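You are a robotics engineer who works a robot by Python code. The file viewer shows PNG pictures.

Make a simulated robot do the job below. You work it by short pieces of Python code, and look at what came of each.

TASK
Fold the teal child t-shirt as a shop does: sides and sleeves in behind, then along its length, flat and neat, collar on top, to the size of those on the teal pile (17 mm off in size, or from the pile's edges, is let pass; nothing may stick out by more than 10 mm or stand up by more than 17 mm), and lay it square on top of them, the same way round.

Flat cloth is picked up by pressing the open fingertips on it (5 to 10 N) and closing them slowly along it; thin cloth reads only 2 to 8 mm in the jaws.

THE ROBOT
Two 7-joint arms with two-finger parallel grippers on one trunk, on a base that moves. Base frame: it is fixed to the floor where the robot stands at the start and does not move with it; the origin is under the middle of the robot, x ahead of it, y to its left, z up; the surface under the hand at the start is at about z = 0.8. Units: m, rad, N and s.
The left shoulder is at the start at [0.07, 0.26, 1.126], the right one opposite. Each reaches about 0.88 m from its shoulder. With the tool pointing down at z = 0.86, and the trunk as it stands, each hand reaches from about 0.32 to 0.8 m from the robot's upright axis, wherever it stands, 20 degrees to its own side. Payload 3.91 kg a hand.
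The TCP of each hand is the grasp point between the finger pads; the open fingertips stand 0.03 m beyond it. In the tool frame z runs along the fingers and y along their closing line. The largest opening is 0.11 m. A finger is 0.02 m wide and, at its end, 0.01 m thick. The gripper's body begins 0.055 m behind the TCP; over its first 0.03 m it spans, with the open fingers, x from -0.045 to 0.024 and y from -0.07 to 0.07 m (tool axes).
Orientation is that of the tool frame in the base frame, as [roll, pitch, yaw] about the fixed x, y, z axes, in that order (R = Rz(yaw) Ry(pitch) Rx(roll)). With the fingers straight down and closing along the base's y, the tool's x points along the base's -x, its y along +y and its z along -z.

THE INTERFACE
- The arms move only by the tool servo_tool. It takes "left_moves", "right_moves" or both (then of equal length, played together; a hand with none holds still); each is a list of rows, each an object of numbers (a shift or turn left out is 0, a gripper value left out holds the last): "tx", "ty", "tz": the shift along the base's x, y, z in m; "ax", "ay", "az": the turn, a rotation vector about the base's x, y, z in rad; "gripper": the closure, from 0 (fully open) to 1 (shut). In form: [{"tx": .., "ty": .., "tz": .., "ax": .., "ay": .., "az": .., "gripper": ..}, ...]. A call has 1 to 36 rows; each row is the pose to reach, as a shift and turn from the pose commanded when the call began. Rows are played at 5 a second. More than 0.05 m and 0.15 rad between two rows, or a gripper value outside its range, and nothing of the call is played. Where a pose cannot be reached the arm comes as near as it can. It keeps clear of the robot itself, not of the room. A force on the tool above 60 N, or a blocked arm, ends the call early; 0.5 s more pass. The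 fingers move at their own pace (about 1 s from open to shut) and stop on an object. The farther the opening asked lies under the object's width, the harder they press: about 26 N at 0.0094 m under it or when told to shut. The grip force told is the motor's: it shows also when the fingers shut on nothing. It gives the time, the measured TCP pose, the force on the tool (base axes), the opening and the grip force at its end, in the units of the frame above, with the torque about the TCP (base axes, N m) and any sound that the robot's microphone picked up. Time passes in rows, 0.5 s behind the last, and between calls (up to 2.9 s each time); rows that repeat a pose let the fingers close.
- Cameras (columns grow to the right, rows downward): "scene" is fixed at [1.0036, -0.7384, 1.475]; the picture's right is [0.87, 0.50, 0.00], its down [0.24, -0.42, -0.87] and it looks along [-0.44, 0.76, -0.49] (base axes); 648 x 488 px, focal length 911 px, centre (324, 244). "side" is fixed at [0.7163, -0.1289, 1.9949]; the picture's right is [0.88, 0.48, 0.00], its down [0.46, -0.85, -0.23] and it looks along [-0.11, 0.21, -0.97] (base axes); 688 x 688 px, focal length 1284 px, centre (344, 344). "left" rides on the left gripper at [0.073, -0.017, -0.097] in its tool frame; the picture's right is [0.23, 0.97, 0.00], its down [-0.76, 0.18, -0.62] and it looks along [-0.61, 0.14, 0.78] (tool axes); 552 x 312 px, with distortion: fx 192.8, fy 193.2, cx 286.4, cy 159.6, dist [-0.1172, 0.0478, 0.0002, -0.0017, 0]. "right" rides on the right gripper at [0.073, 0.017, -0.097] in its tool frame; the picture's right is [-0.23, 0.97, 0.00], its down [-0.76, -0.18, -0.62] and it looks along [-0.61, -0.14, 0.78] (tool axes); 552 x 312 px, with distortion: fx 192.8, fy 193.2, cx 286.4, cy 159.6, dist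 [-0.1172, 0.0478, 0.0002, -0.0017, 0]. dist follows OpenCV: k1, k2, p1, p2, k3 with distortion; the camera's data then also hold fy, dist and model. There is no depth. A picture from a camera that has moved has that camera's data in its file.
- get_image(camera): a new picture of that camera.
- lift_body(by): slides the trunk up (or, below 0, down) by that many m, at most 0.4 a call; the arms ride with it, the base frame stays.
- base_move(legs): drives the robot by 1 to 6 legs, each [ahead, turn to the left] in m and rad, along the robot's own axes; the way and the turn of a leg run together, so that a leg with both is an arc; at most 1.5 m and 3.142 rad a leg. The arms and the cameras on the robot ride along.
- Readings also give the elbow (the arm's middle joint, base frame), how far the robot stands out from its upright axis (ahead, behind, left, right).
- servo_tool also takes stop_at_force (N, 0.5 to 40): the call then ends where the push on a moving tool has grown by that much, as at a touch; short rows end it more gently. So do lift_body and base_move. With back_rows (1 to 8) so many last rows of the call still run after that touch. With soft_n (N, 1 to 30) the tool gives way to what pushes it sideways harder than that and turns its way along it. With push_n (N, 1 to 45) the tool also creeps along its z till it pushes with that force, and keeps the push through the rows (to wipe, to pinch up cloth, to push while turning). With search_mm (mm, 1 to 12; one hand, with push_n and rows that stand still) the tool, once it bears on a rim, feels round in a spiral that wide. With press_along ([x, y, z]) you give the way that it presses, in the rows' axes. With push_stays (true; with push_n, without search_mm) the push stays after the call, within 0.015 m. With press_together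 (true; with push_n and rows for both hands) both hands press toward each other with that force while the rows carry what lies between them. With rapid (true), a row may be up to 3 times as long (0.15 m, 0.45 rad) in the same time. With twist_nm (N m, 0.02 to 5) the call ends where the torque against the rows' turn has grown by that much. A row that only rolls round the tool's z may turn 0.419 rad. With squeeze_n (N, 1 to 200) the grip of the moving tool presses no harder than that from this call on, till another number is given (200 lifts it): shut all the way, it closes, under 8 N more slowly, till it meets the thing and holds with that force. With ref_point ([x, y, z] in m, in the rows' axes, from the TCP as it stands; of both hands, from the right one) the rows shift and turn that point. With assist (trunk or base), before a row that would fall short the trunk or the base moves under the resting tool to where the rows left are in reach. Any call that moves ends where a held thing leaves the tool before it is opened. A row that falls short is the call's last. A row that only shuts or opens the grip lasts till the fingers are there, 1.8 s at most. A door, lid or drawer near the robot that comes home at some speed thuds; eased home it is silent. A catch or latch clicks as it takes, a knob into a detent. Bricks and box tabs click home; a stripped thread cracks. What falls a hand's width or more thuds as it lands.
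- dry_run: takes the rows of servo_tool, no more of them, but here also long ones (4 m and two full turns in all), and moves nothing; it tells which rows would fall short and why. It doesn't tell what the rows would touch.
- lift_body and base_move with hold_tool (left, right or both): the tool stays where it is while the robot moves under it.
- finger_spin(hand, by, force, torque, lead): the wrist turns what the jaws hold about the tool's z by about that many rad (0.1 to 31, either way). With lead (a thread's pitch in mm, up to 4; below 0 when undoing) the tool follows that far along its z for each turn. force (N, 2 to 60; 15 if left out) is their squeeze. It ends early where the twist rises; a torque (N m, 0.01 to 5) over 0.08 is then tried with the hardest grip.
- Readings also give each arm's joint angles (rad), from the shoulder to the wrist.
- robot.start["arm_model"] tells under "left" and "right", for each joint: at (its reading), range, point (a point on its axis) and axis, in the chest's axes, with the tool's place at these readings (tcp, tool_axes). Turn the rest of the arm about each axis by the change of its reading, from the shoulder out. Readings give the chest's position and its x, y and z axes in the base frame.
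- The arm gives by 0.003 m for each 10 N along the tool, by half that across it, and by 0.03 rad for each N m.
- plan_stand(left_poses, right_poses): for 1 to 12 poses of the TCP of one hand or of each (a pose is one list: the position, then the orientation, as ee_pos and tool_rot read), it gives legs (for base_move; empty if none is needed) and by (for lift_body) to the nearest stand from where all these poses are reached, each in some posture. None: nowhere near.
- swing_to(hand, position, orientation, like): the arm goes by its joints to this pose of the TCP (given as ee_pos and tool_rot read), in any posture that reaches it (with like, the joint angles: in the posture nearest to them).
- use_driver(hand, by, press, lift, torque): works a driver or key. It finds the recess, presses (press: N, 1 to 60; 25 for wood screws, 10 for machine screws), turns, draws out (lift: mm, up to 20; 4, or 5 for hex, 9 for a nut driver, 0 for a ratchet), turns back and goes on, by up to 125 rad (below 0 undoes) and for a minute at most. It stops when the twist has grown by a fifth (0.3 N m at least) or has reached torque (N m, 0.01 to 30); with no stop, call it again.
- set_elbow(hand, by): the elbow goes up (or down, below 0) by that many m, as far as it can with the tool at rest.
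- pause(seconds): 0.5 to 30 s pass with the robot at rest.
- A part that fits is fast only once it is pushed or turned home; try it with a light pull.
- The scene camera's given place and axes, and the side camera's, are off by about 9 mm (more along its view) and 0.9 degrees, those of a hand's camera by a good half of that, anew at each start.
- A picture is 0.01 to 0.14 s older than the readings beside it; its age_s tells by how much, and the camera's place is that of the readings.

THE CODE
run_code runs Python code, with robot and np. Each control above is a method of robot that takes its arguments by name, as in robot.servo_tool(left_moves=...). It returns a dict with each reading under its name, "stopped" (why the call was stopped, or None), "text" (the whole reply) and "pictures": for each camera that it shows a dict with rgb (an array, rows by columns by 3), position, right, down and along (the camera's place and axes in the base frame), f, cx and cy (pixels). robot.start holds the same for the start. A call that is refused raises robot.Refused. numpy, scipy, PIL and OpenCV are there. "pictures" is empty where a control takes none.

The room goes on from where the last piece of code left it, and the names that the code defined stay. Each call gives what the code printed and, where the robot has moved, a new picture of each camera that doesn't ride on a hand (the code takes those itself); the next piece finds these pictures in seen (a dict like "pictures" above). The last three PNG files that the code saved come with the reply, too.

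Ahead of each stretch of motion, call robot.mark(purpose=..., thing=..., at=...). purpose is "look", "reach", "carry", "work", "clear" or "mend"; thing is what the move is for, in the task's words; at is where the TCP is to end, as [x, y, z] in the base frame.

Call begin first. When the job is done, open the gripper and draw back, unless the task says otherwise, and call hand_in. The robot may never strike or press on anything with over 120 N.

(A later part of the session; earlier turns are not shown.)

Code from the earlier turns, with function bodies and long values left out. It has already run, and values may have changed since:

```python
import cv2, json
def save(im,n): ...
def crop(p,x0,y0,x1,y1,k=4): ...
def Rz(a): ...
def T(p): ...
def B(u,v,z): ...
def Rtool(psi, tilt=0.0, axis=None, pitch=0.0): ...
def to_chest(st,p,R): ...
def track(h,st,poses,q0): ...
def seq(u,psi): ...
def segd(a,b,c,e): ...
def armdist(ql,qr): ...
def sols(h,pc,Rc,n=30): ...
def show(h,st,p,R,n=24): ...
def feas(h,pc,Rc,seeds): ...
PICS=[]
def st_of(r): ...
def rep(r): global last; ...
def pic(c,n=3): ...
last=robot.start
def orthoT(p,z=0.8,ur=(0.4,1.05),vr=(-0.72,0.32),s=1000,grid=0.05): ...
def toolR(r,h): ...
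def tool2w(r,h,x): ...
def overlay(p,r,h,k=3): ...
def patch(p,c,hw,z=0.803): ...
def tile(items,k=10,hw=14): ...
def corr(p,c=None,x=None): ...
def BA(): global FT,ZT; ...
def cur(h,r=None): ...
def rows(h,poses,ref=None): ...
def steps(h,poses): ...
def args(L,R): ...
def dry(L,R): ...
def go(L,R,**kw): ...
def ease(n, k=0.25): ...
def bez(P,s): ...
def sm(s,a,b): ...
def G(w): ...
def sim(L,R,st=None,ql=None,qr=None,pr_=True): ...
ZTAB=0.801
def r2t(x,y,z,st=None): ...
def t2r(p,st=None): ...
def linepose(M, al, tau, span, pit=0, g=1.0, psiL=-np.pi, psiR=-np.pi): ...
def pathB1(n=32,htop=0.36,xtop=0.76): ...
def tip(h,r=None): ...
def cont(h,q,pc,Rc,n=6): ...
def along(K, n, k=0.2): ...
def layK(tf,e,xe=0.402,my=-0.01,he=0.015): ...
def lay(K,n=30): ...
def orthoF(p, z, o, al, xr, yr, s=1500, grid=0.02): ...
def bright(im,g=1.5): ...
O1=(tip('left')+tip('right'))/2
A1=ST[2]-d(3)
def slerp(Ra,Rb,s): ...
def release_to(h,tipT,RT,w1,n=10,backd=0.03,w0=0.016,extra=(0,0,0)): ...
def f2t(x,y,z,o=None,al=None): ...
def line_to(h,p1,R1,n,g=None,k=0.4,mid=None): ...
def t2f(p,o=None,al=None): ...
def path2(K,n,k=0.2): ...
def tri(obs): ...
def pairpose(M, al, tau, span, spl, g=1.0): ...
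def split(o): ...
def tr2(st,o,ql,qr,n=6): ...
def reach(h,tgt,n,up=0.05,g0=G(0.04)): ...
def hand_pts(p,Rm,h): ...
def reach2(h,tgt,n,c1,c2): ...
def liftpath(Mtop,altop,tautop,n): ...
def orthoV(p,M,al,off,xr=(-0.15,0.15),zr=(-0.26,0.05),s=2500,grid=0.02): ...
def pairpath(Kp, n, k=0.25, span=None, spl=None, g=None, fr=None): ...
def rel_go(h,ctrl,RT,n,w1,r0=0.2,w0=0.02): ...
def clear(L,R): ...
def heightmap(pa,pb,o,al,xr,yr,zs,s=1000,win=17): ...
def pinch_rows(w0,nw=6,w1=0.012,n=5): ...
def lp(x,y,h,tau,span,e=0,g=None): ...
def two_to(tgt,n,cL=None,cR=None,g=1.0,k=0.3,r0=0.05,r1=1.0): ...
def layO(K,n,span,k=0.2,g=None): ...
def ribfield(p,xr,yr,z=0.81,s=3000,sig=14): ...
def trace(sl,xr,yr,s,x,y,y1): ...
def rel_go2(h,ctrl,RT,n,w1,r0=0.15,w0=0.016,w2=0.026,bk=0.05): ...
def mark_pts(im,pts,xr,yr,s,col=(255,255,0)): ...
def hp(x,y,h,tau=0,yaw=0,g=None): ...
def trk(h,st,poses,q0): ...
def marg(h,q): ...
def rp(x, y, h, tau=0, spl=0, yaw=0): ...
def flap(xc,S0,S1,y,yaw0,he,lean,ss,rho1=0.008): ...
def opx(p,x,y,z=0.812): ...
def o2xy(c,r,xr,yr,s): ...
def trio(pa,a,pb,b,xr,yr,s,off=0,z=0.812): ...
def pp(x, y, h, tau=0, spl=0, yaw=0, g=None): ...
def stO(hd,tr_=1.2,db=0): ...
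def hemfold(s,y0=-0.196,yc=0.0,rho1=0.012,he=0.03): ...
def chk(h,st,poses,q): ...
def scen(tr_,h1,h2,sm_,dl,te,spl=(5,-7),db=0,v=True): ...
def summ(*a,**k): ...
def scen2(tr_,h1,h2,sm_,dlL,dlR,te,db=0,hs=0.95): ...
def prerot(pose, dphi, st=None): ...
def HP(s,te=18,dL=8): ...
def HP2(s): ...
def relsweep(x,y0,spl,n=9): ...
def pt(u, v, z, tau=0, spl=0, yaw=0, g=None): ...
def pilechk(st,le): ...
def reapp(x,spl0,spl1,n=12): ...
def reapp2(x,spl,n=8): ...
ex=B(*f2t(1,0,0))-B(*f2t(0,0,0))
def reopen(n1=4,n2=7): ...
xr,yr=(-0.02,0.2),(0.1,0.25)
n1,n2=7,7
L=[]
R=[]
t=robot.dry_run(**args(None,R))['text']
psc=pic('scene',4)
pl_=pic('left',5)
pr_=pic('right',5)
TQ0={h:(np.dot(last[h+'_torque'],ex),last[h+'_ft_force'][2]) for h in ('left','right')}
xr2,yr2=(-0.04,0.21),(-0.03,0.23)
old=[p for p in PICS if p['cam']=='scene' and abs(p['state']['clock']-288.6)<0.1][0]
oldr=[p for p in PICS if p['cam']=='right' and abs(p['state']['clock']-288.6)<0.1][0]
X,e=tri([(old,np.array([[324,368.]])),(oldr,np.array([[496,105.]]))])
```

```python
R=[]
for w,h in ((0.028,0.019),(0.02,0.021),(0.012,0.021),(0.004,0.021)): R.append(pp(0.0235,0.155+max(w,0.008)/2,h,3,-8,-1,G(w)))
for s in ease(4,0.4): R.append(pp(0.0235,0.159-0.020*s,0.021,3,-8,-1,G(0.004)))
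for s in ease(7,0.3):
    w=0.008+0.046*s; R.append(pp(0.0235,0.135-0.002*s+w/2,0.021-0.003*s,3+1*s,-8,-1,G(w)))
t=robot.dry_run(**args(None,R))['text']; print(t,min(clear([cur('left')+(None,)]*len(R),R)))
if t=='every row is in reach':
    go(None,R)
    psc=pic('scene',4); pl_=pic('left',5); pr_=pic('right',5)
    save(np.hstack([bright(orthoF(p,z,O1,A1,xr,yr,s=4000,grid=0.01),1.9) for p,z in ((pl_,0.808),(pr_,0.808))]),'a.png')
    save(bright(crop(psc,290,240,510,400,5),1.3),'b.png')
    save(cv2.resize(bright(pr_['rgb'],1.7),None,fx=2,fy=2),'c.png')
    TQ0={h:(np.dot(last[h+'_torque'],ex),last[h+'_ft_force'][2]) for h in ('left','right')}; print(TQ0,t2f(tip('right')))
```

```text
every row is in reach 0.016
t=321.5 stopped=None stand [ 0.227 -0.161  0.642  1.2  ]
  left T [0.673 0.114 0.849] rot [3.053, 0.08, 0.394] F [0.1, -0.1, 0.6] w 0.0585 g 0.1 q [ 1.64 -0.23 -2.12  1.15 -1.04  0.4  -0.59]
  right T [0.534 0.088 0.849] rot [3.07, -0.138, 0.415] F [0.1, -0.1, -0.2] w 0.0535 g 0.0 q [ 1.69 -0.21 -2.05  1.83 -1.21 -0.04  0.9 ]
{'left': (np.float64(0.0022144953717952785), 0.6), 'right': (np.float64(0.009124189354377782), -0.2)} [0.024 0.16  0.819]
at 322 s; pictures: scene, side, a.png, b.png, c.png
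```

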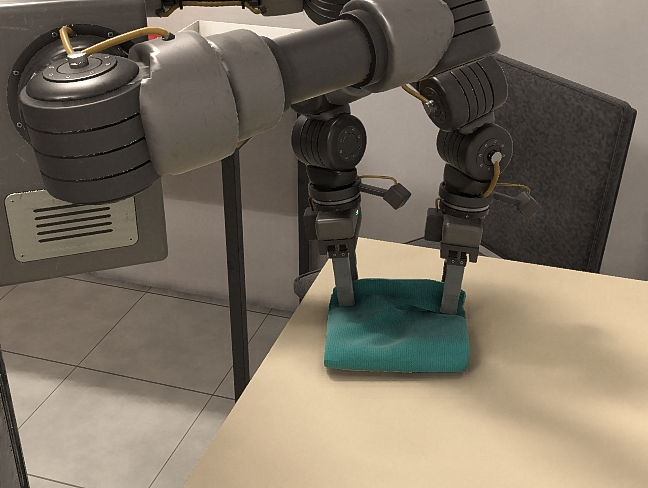

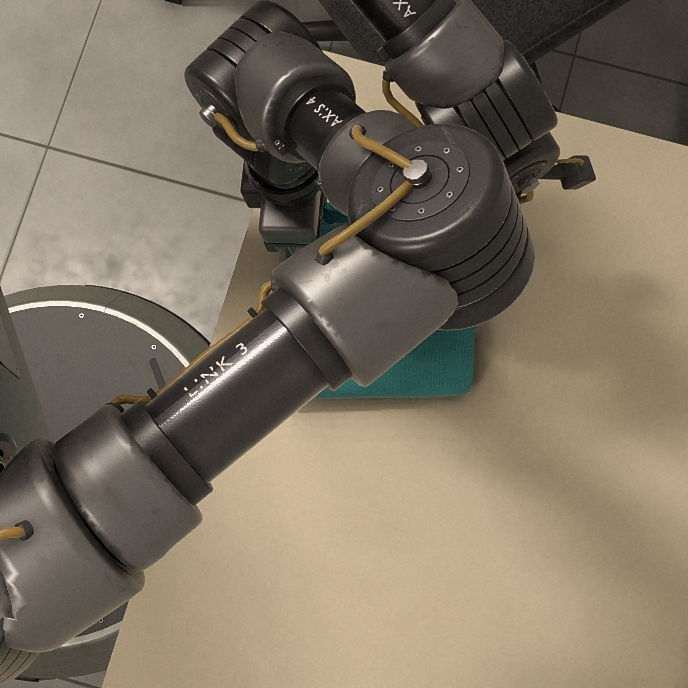

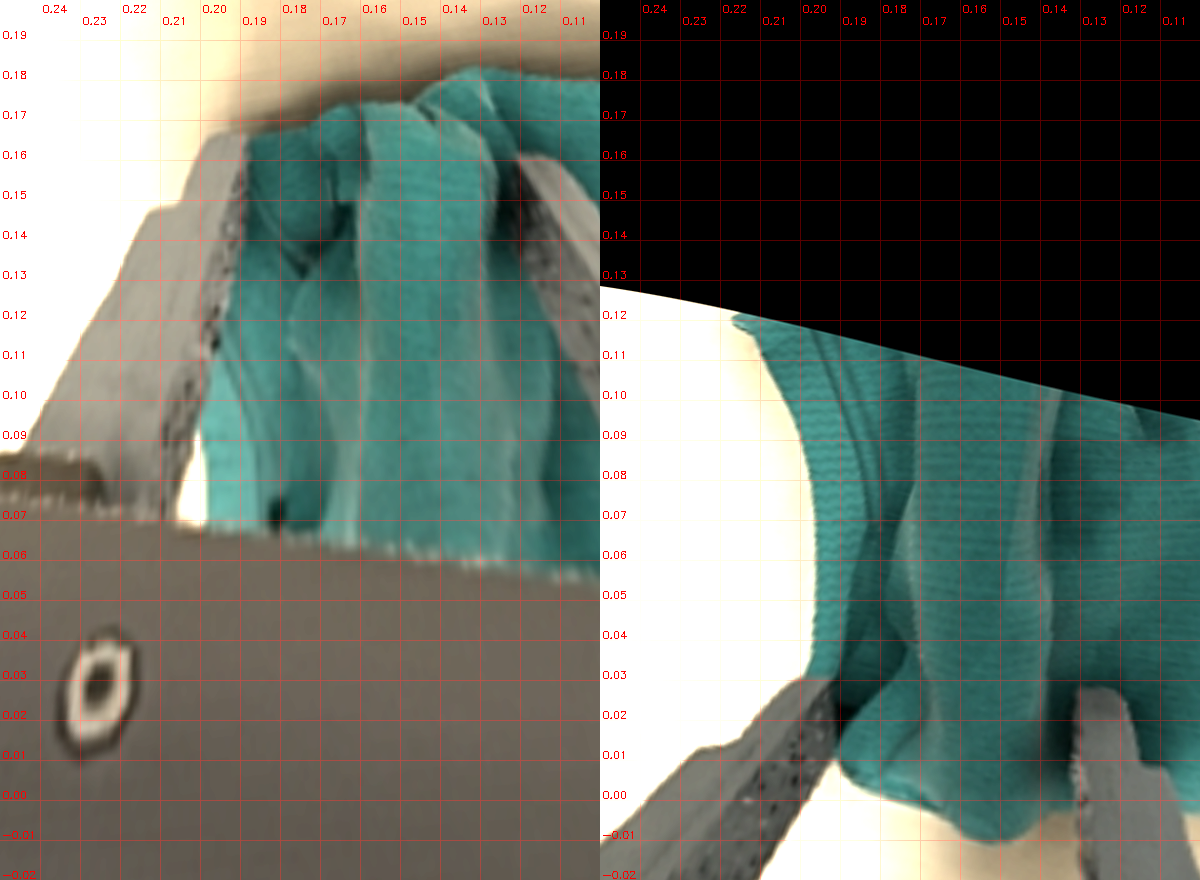

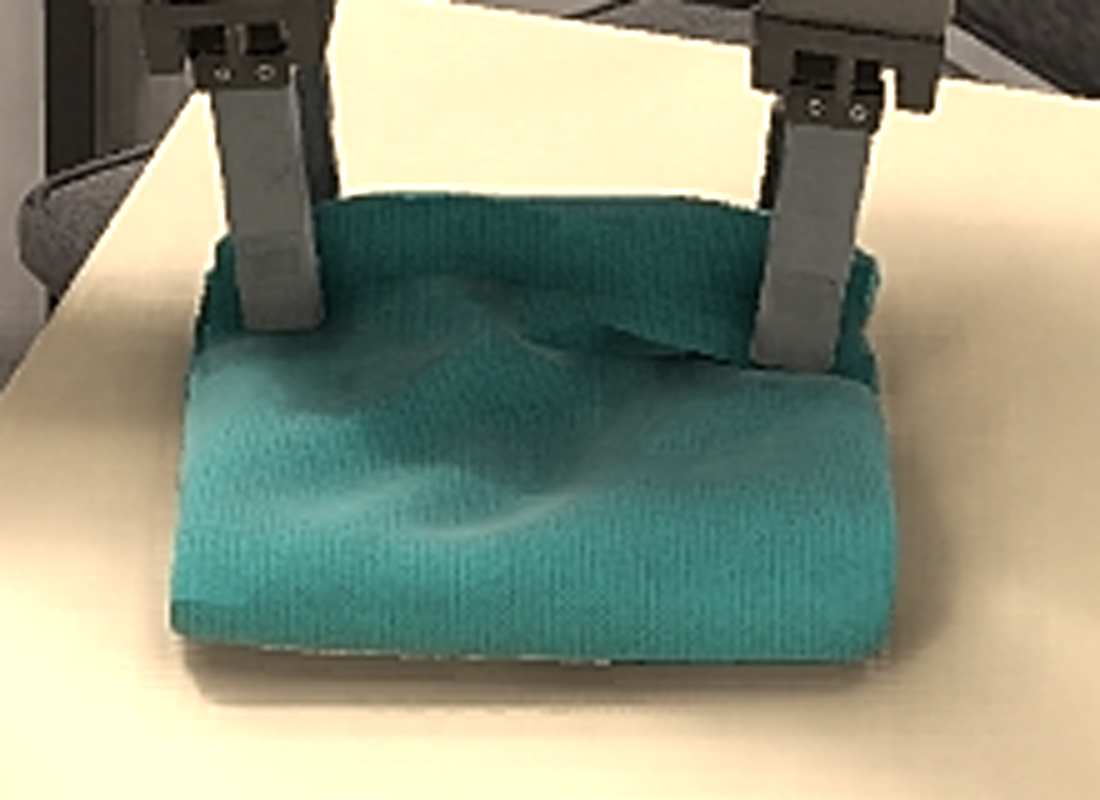

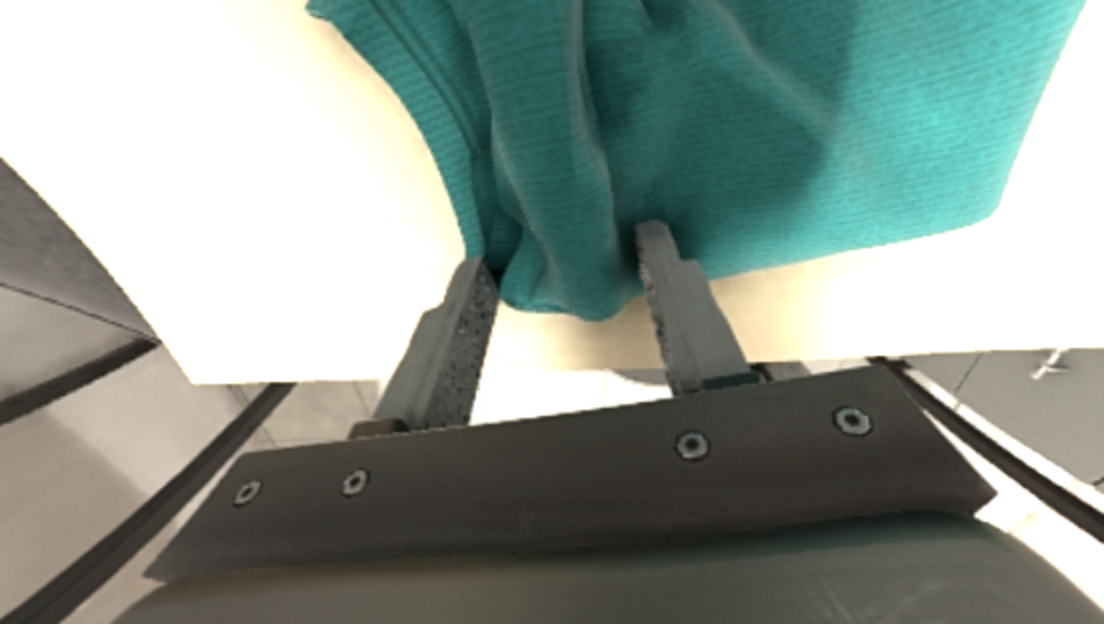

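```python
L=[pp(0.157,0.128+0.0275,0.018,6.3,5,-1,G(0.055))]*7
R=[pp(0.022,0.133+0.023,0.018,4.5,-8,-1,G(0.046))]*7
print(min(clear(L,R)))
r=robot.servo_tool(**args(L,R),push_n=9,push_stays=True); rep(r)
def share():
    for h in ('left','right'):
        dF=last[h+'_ft_force'][2]-TQ0[h][1]; dT=np.dot(last[h+'_torque'],ex)-TQ0[h][0]; off=t2f(tip(h))[1]-t2f(cur(h)[0])[1]
        Fy=np.dot(last[h+'_ft_force'],B(*f2t(0,1,0))-B(*f2t(0,0,0)))
        print(h,'F',round(dF,1),'Fy',round(Fy,1),'lever',round((dT-0.03*Fy)/dF-off,4),'half span',round(last[h+'_width']/2+0.005,3),'tip',t2f(tip(h)).round(4))
share()
pl_=pic('left',5); pr_=pic('right',5)
save(np.hstack([bright(orthoF(p,z,O1,A1,xr,yr,s=4000,grid=0.01),1.9) for p,z in ((pl_,0.808),(pr_,0.808))]),'a.png')
```

```text
0.019
t=323.1 stopped=None stand [ 0.227 -0.161  0.642  1.2  ]
  left T [0.671 0.112 0.838] rot [3.026, 0.084, 0.393] F [1.1, 0.3, 5.3] w 0.0546 g 0.3 q [ 1.61 -0.22 -2.12  1.13 -1.02  0.4  -0.6 ]
  right T [0.535 0.083 0.836] rot [3.063, -0.14, 0.415] F [-0.3, -0.2, 7.8] w 0.0456 g 0.2 q [ 1.66 -0.22 -2.07  1.82 -1.21 -0.07  0.89]
left F 4.7 Fy -0.2 lever -0.013 half span 0.032 tip [0.156 0.154 0.809]
right F 8.0 Fy -0.1 lever 0.0102 half span 0.028 tip [0.023 0.155 0.807]
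at 324 s; pictures: scene, side, a.png
```

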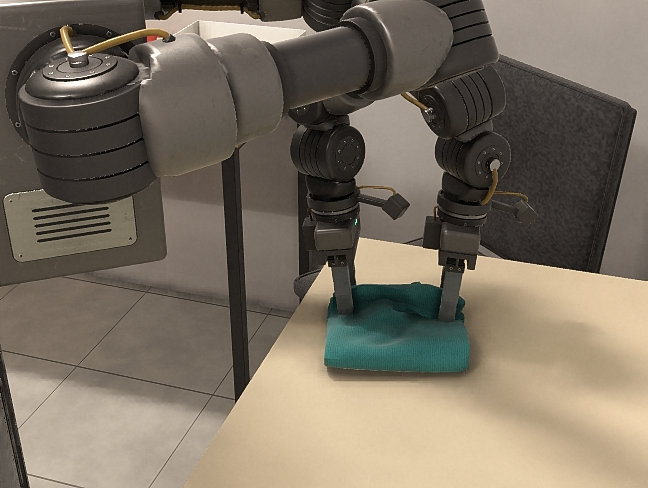

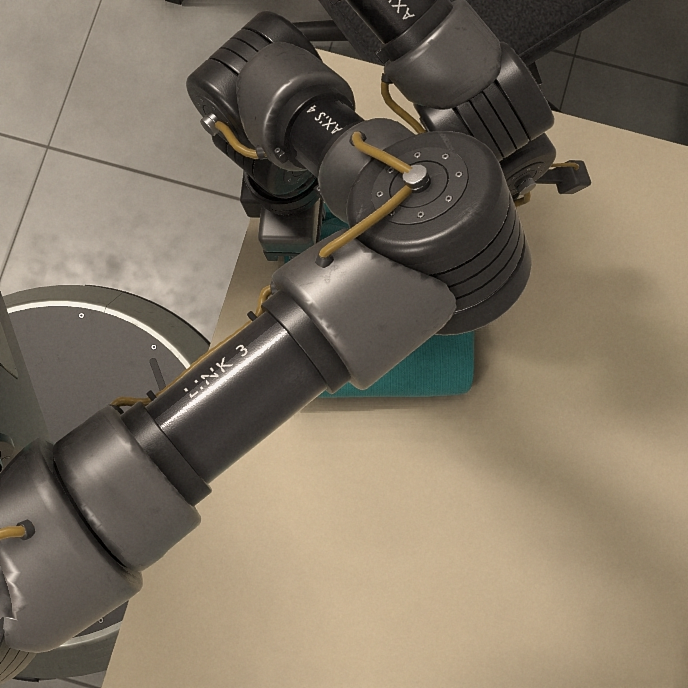

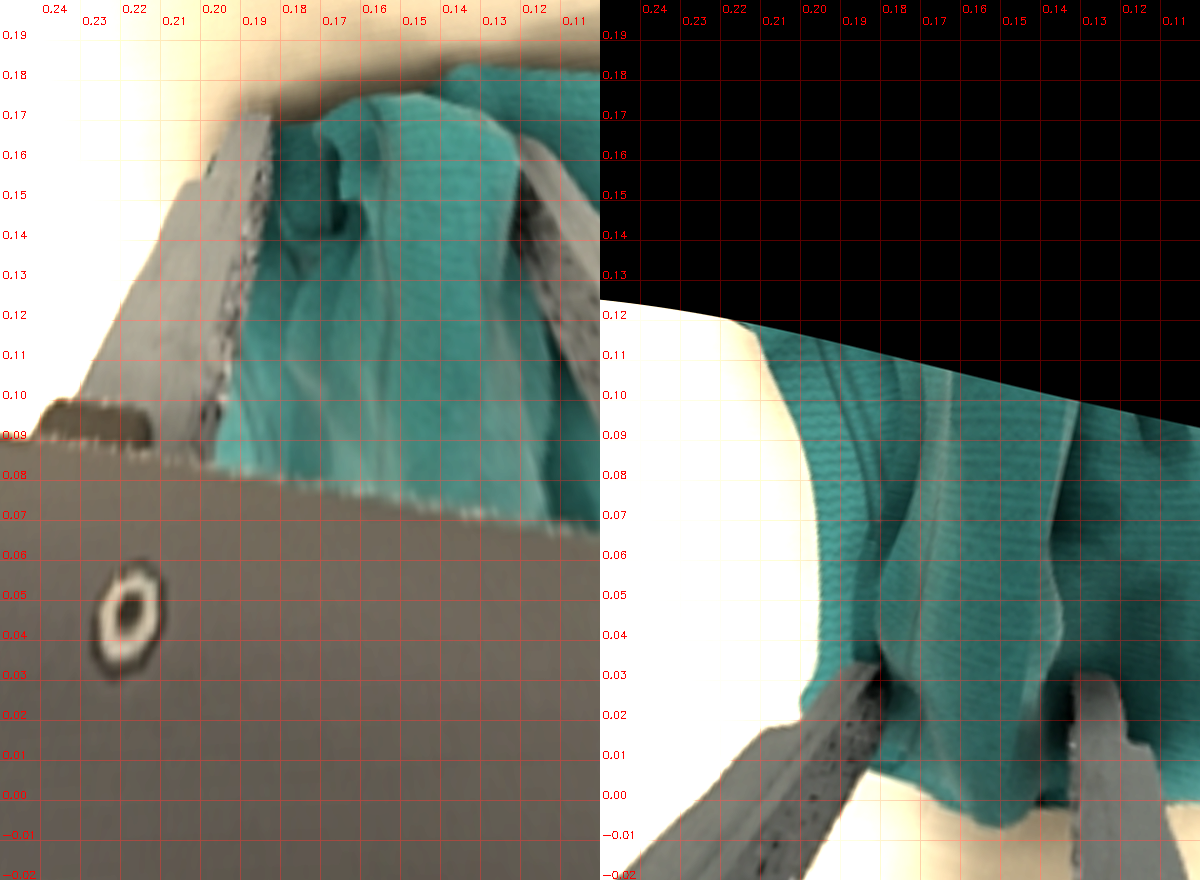

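```python
tl_=t2f(tip('left')); tr_=t2f(tip('right'))
def sched(t,w0,l0,l1,spl,n=7,w1=0.015):
    o=[pp(t[0],t[1],t[2]-ZTAB,l0,spl,-1,G(w0))]*3
    for w in np.linspace(w0,w1,n+1)[1:]:
        f=(1/(w+0.02)-1/(w0+0.02))/(1/(w1+0.02)-1/(w0+0.02)); o.append(pp(t[0],t[1],t[2]-ZTAB-0.0003,l0+(l1-l0)*f,spl,-1,G(w)))
    return o+[pp(t[0],t[1],t[2]-ZTAB-0.0003,l1,spl,-1,1.0)]*2
L=sched(tl_,0.055,7.0,13,4.8); R=sched(tr_,0.046,4.2,7,-8)
r=robot.servo_tool(**args(L,R),push_n=9.5); rep(r)
psc=pic('scene',4); pl_=pic('left',5); pr_=pic('right',5)
save(np.hstack([bright(orthoF(p,z,O1,A1,xr,yr,s=4000,grid=0.01),1.9) for p,z in ((pl_,0.807),(pr_,0.807))]),'a.png')
save(bright(crop(psc,290,240,510,400,5),1.3),'b.png')
save(np.vstack([cv2.resize(bright(p['rgb'],1.4),None,fx=2,fy=2) for p in (pl_,pr_)]),'c.png'); print(t2f(tip('left')),t2f(tip('right')))
```

```text
t=327.5 stopped=None stand [ 0.227 -0.161  0.642  1.2  ]
  left T [0.671 0.115 0.836] rot [2.918, 0.087, 0.389] F [-0.4, 1.0, 9.5] w 0.0087 g 26.2 q [ 1.59 -0.16 -2.08  1.15 -0.97  0.43 -0.64]
  right T [0.535 0.084 0.836] rot [3.011, -0.145, 0.426] F [1.5, 0.3, 10.8] w 0.009 g 25.4 q [ 1.66 -0.24 -2.08  1.77 -1.24 -0.01  0.87]
[0.156 0.154 0.807] [0.023 0.155 0.807]
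at 328 s; pictures: scene, side, a.png, b.png, c.png
```

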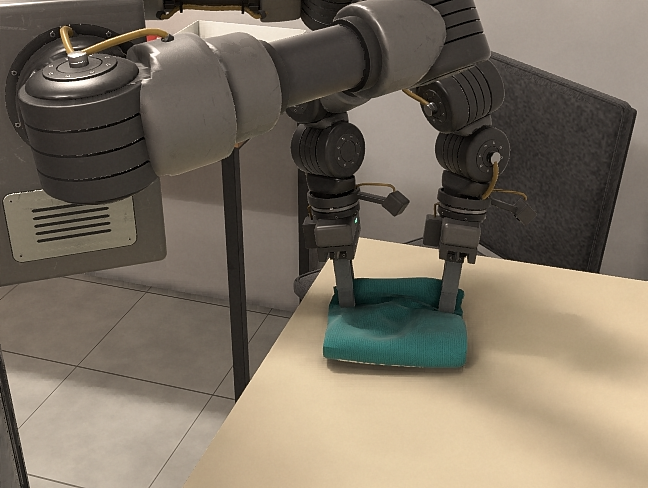

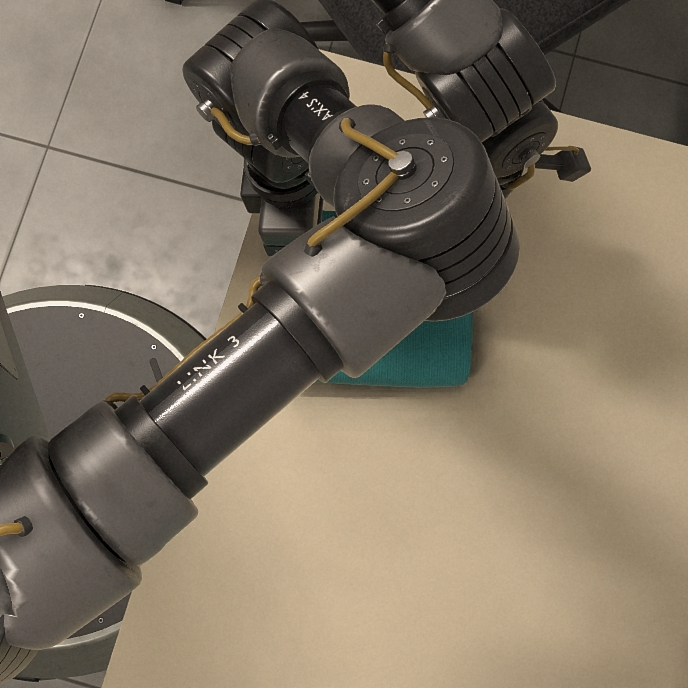

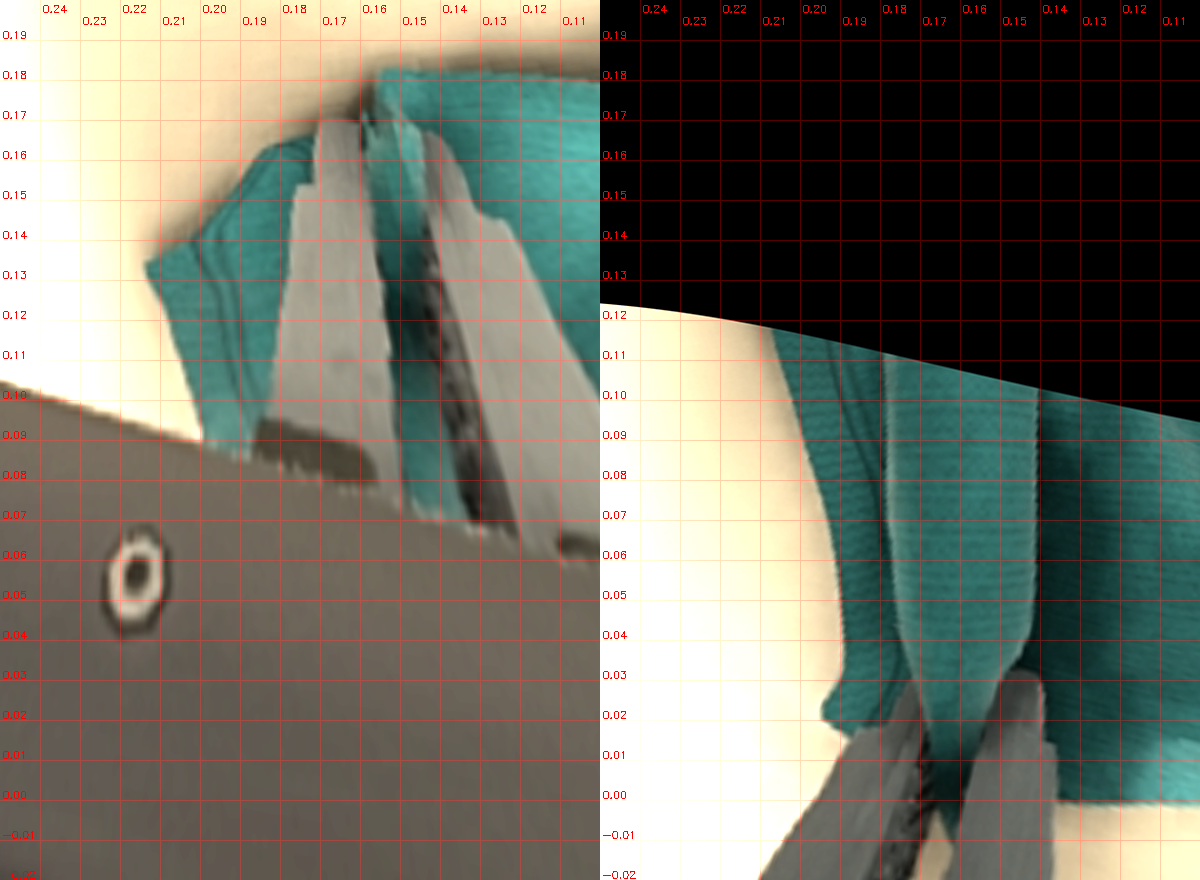

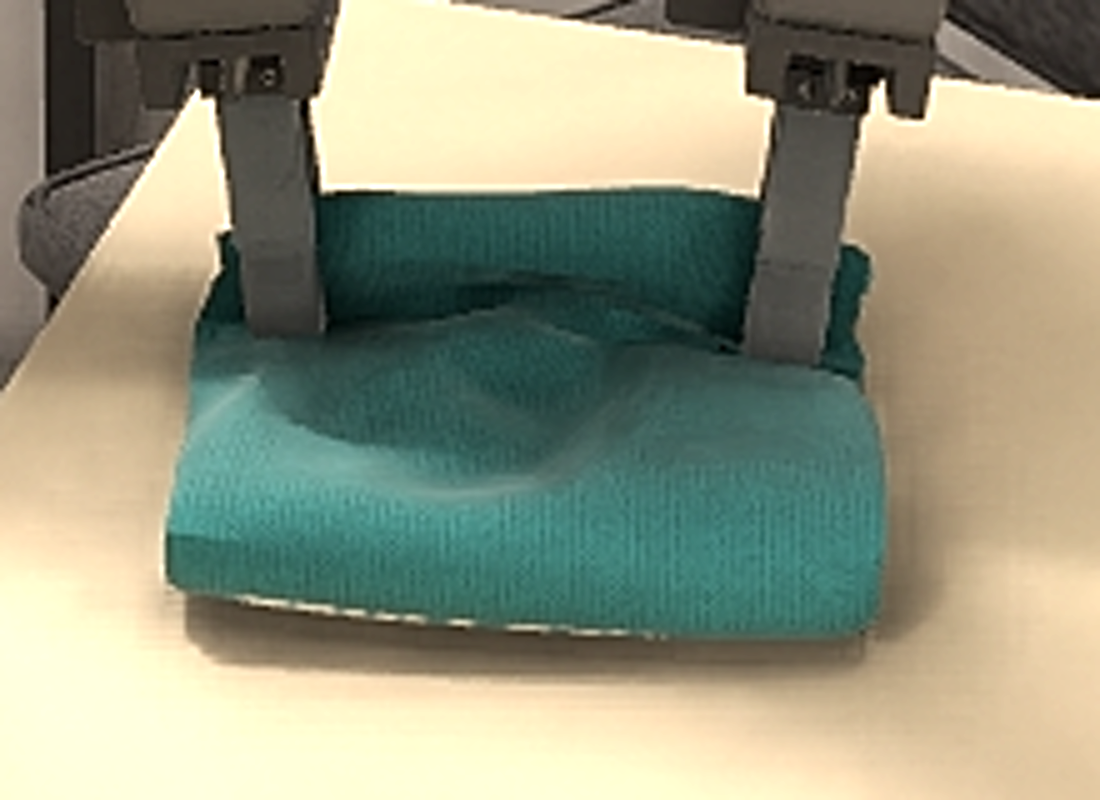

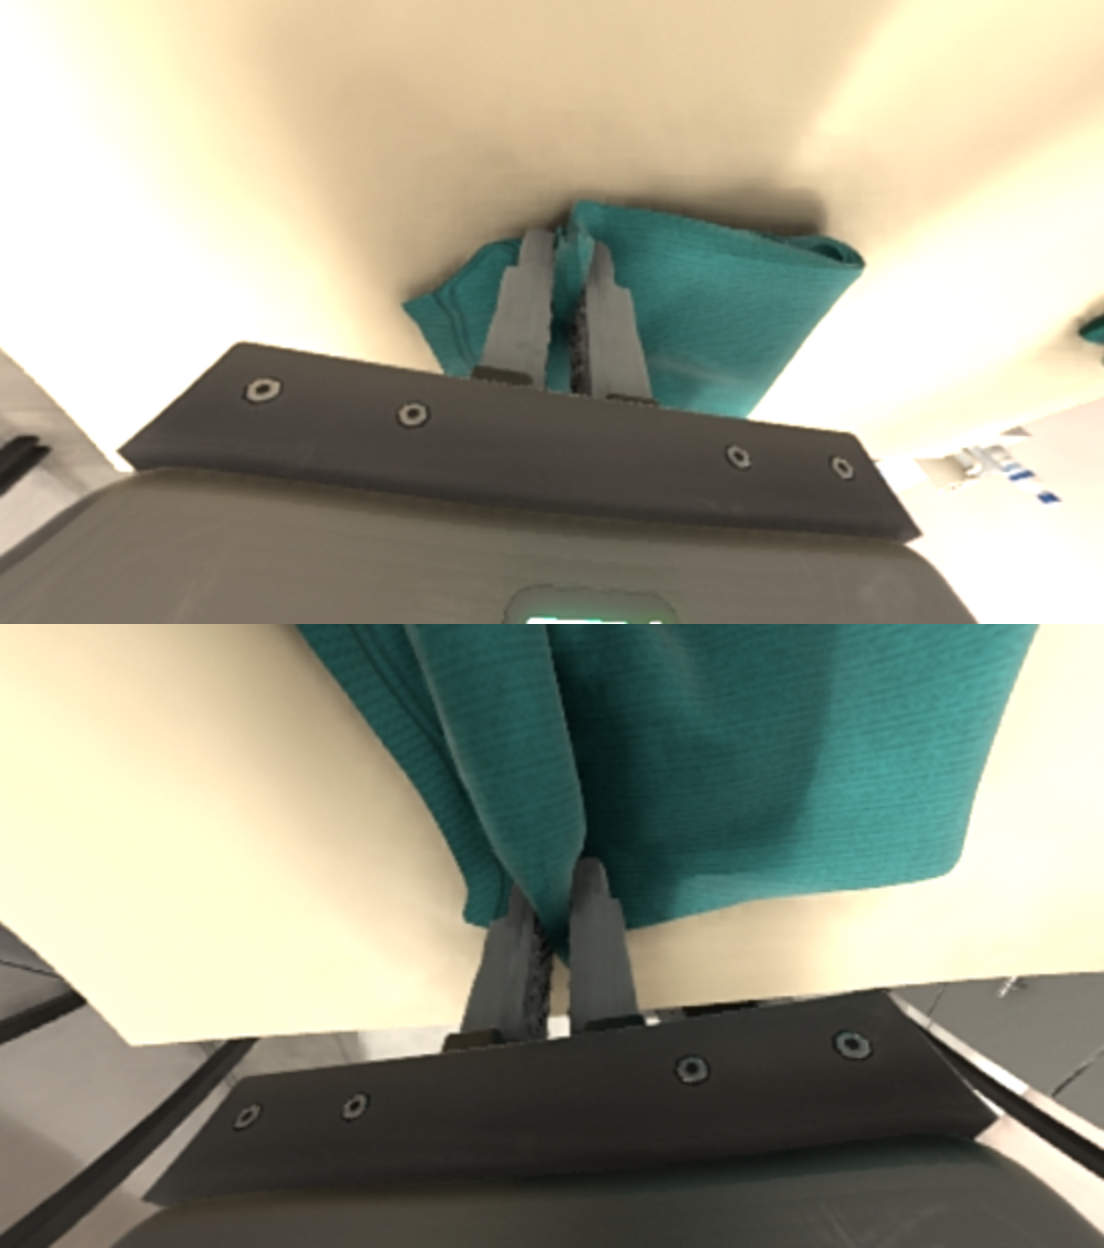

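```python
plP,prP=pl_,pr_
gl=pp(0.156,0.151,0.05,9,5,-1,1.0); gr=pp(0.023,0.151,0.05,6,-8,-1,1.0)
L,R=two_to([gl,gr],7,k=0.4)
robot.mark(purpose='carry',thing='folded teal t-shirt to the pile',at=B(0.733,-0.48,0.91).tolist())
t=robot.dry_run(**args(L,R))['text']; print(t,min(clear(L,R)))
if t=='every row is in reach':
    go(L,R)
    psc=pic('scene',4); pl_=pic('left',5); pr_=pic('right',5)
    save(bright(crop(psc,290,200,510,400,5),1.3),'b.png')
    save(np.vstack([cv2.resize(bright(p['rgb'],1.4),None,fx=2,fy=2) for p in (pl_,pr_)]),'c.png')
    save(np.hstack([bright(orthoF(p,z,O1,A1,xr,yr,s=4000,grid=0.01),1.9) for p,z in ((pl_,0.807),(pr_,0.807))]),'a.png')
```

```text
every row is in reach 0.016
t=329.5 stopped=None stand [ 0.227 -0.161  0.642  1.2  ]
  left T [0.672 0.11  0.876] rot [2.979, 0.089, 0.386] F [0.1, -0.3, 0.2] w 0.0081 g 25.9 q [ 1.68 -0.18 -2.06  1.2  -1.04  0.44 -0.59]
  right T [0.536 0.08  0.877] rot [3.04, -0.131, 0.414] F [0.7, 0.3, -0.5] w 0.0087 g 26.0 q [ 1.74 -0.19 -1.99  1.88 -1.26  0.02  0.92]
at 330 s; pictures: scene, side, b.png, c.png, a.png
```

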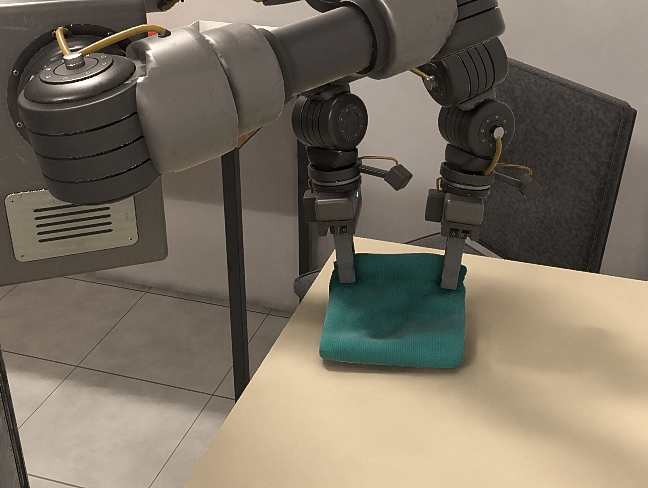

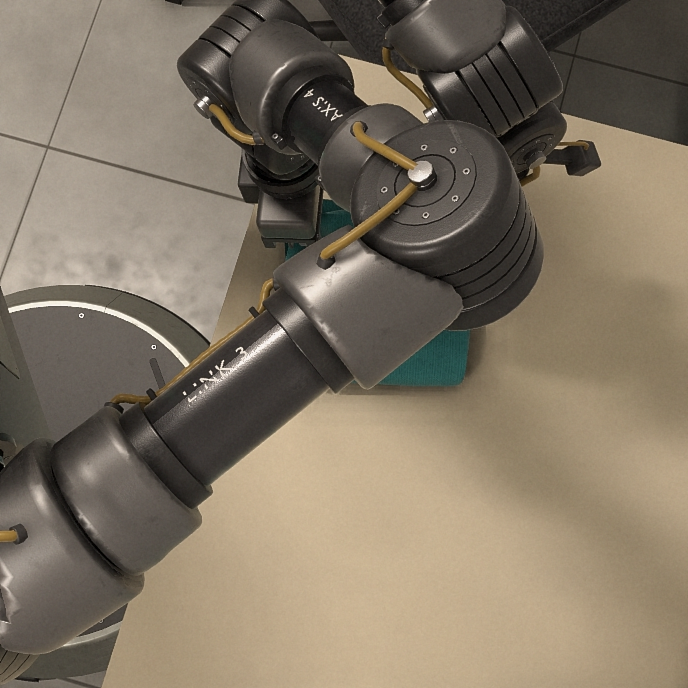

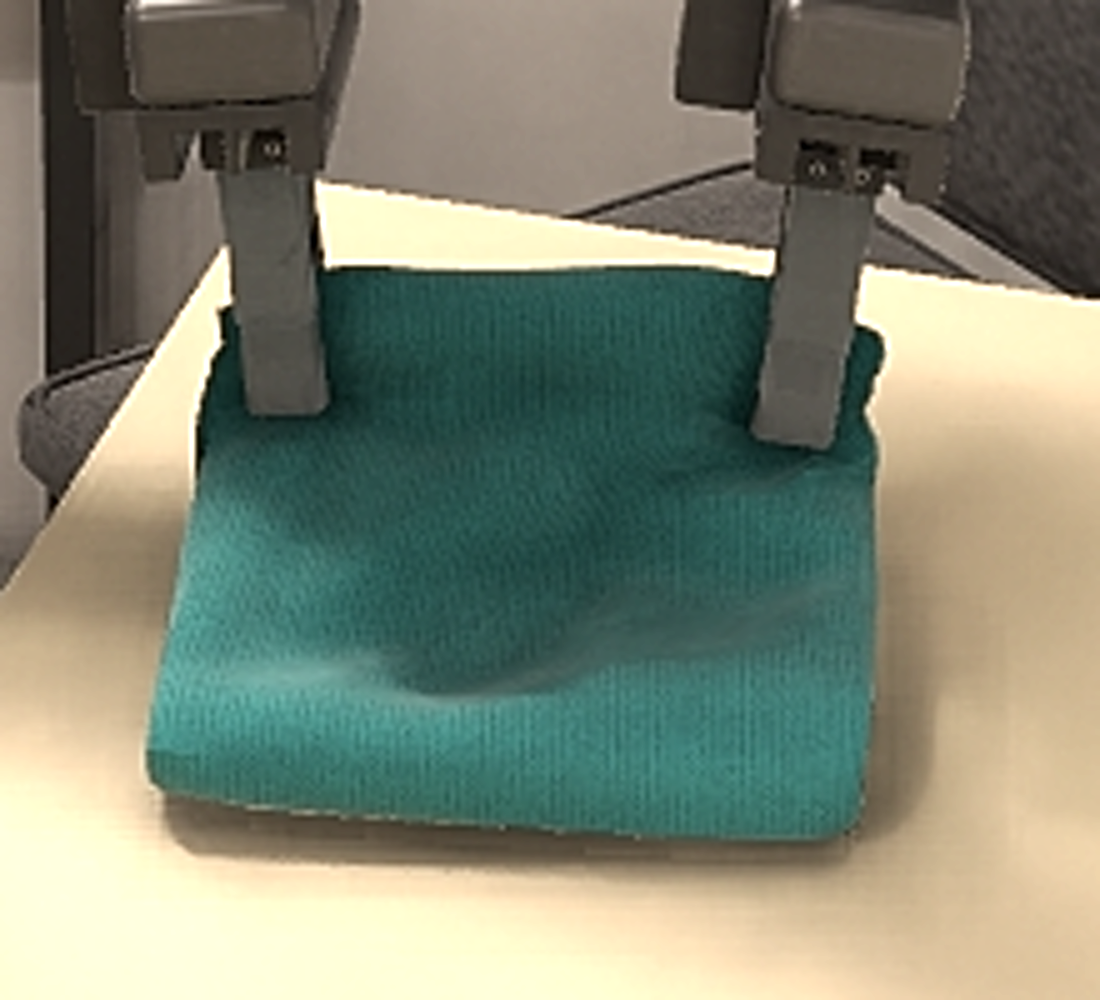

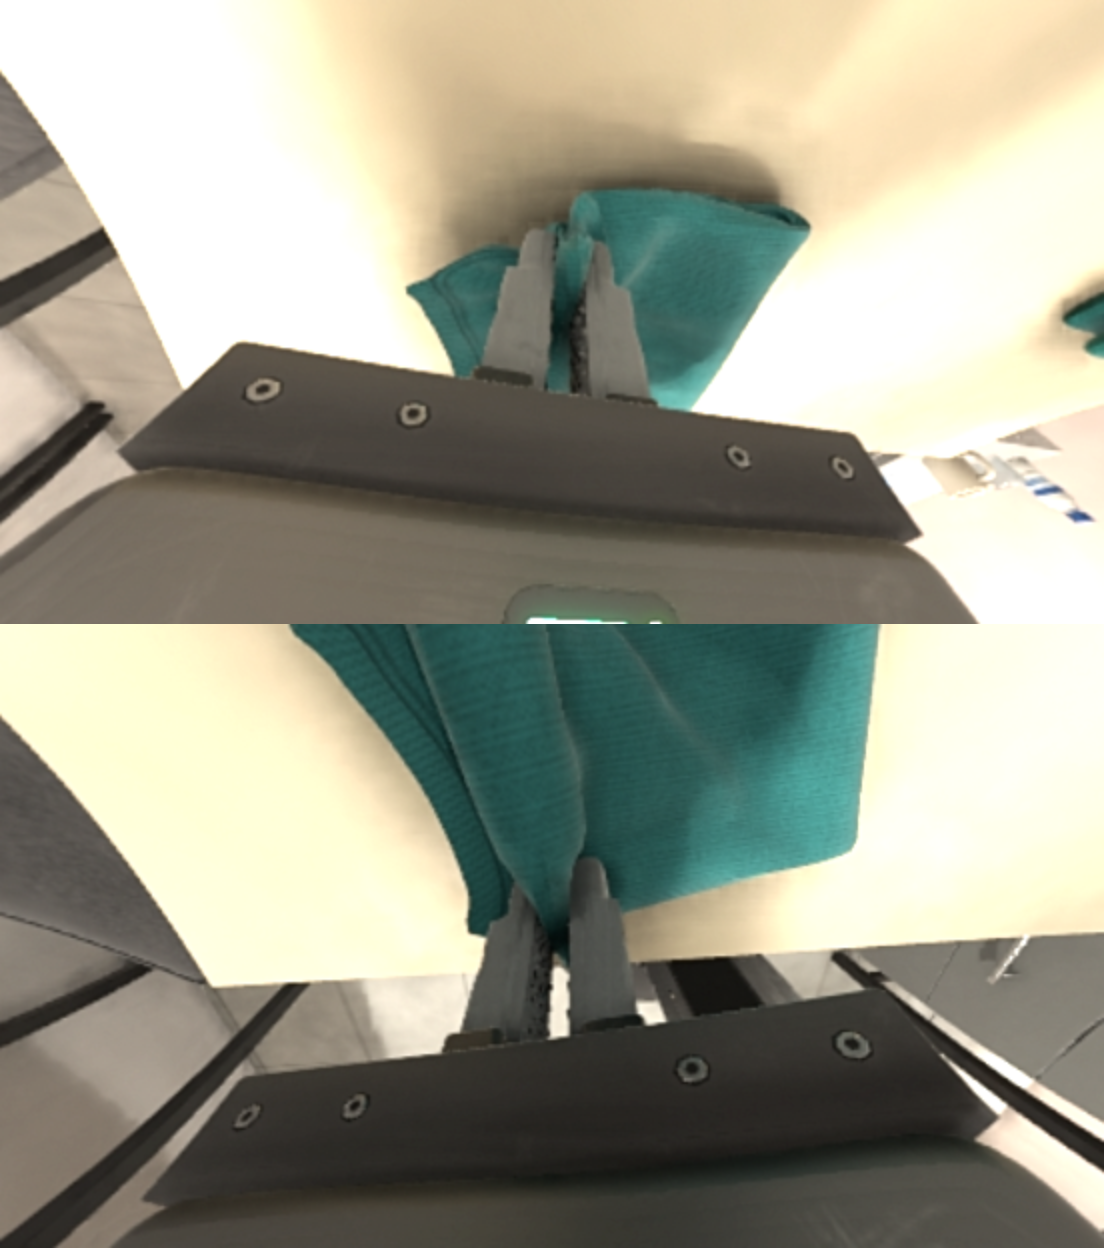

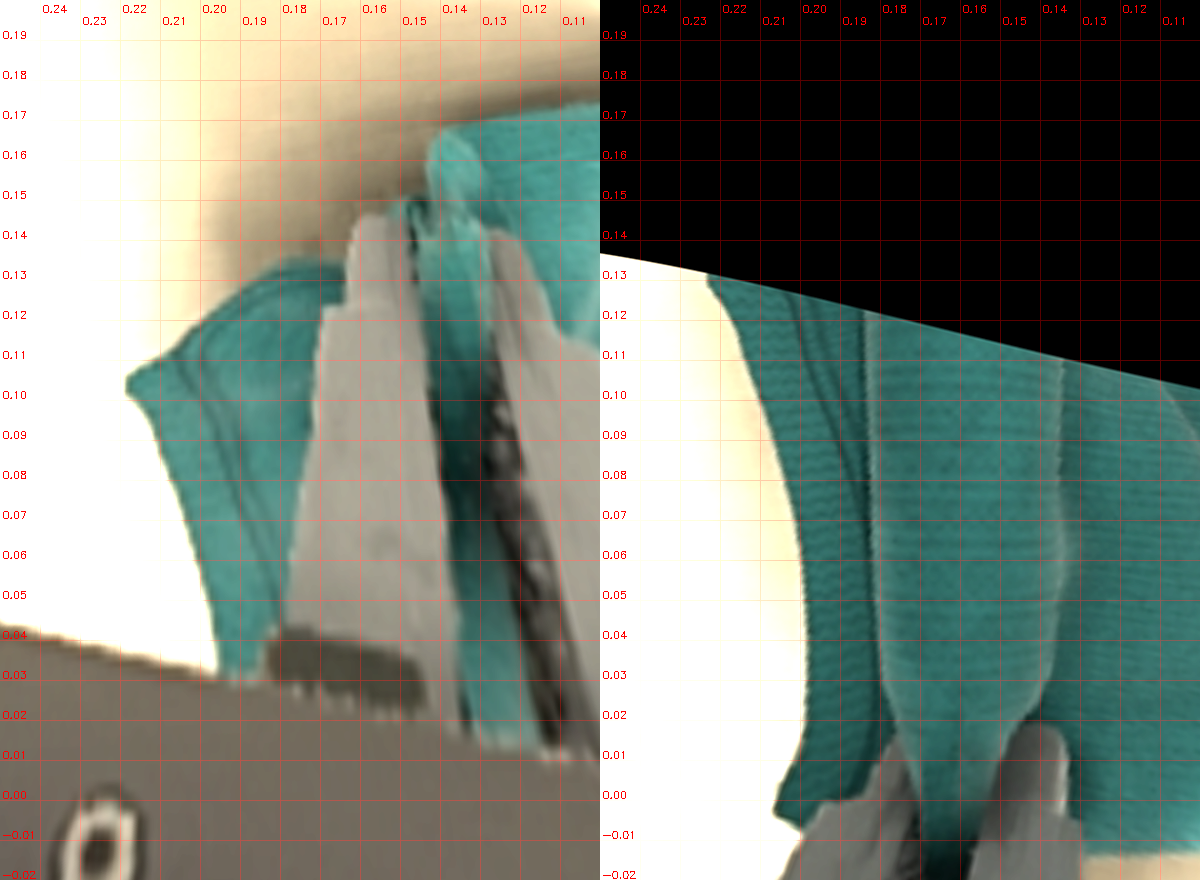

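```python
gl=pp(0.156,0.125,0.21,9,5,-1,1.0); gr=pp(0.023,0.125,0.21,6,-8,-1,1.0)
L,R=two_to([gl,gr],14,k=0.35)
t=robot.dry_run(**args(L,R))['text']; print(t,min(clear(L,R)))
if t=='every row is in reach':
    go(L,R)
    psc=pic('scene',4); pl_=pic('left',5); pr_=pic('right',5)
    save(bright(crop(psc,290,130,510,360,5),1.3),'b.png')
    save(np.vstack([cv2.resize(bright(p['rgb'],1.4),None,fx=2,fy=2) for p in (pl_,pr_)]),'c.png')
    Mm=(tip('left')+tip('right'))/2
    save(bright(orthoV(psc,Mm,A1,-0.01,xr=(-0.13,0.13),zr=(-0.2,0.05),s=3000,grid=0.01),1.5),'a.png')
```

```text
every row is in reach 0.016
t=332.8 stopped=None stand [ 0.227 -0.161  0.642  1.201]
  left T [0.677 0.084 1.04 ] rot [2.988, 0.089, 0.394] F [-0.1, -0.5, 0.4] w 0.0081 g 25.8 q [ 1.96 -0.21 -1.9   1.22 -1.22  0.66 -0.55]
  right T [0.54  0.054 1.04 ] rot [3.035, -0.141, 0.417] F [0.7, 0.2, -0.7] w 0.0087 g 26.0 q [ 2.15 -0.08 -1.83  2.08 -1.2   0.38  0.99]
at 333 s; pictures: scene, side, b.png, c.png, a.png
```

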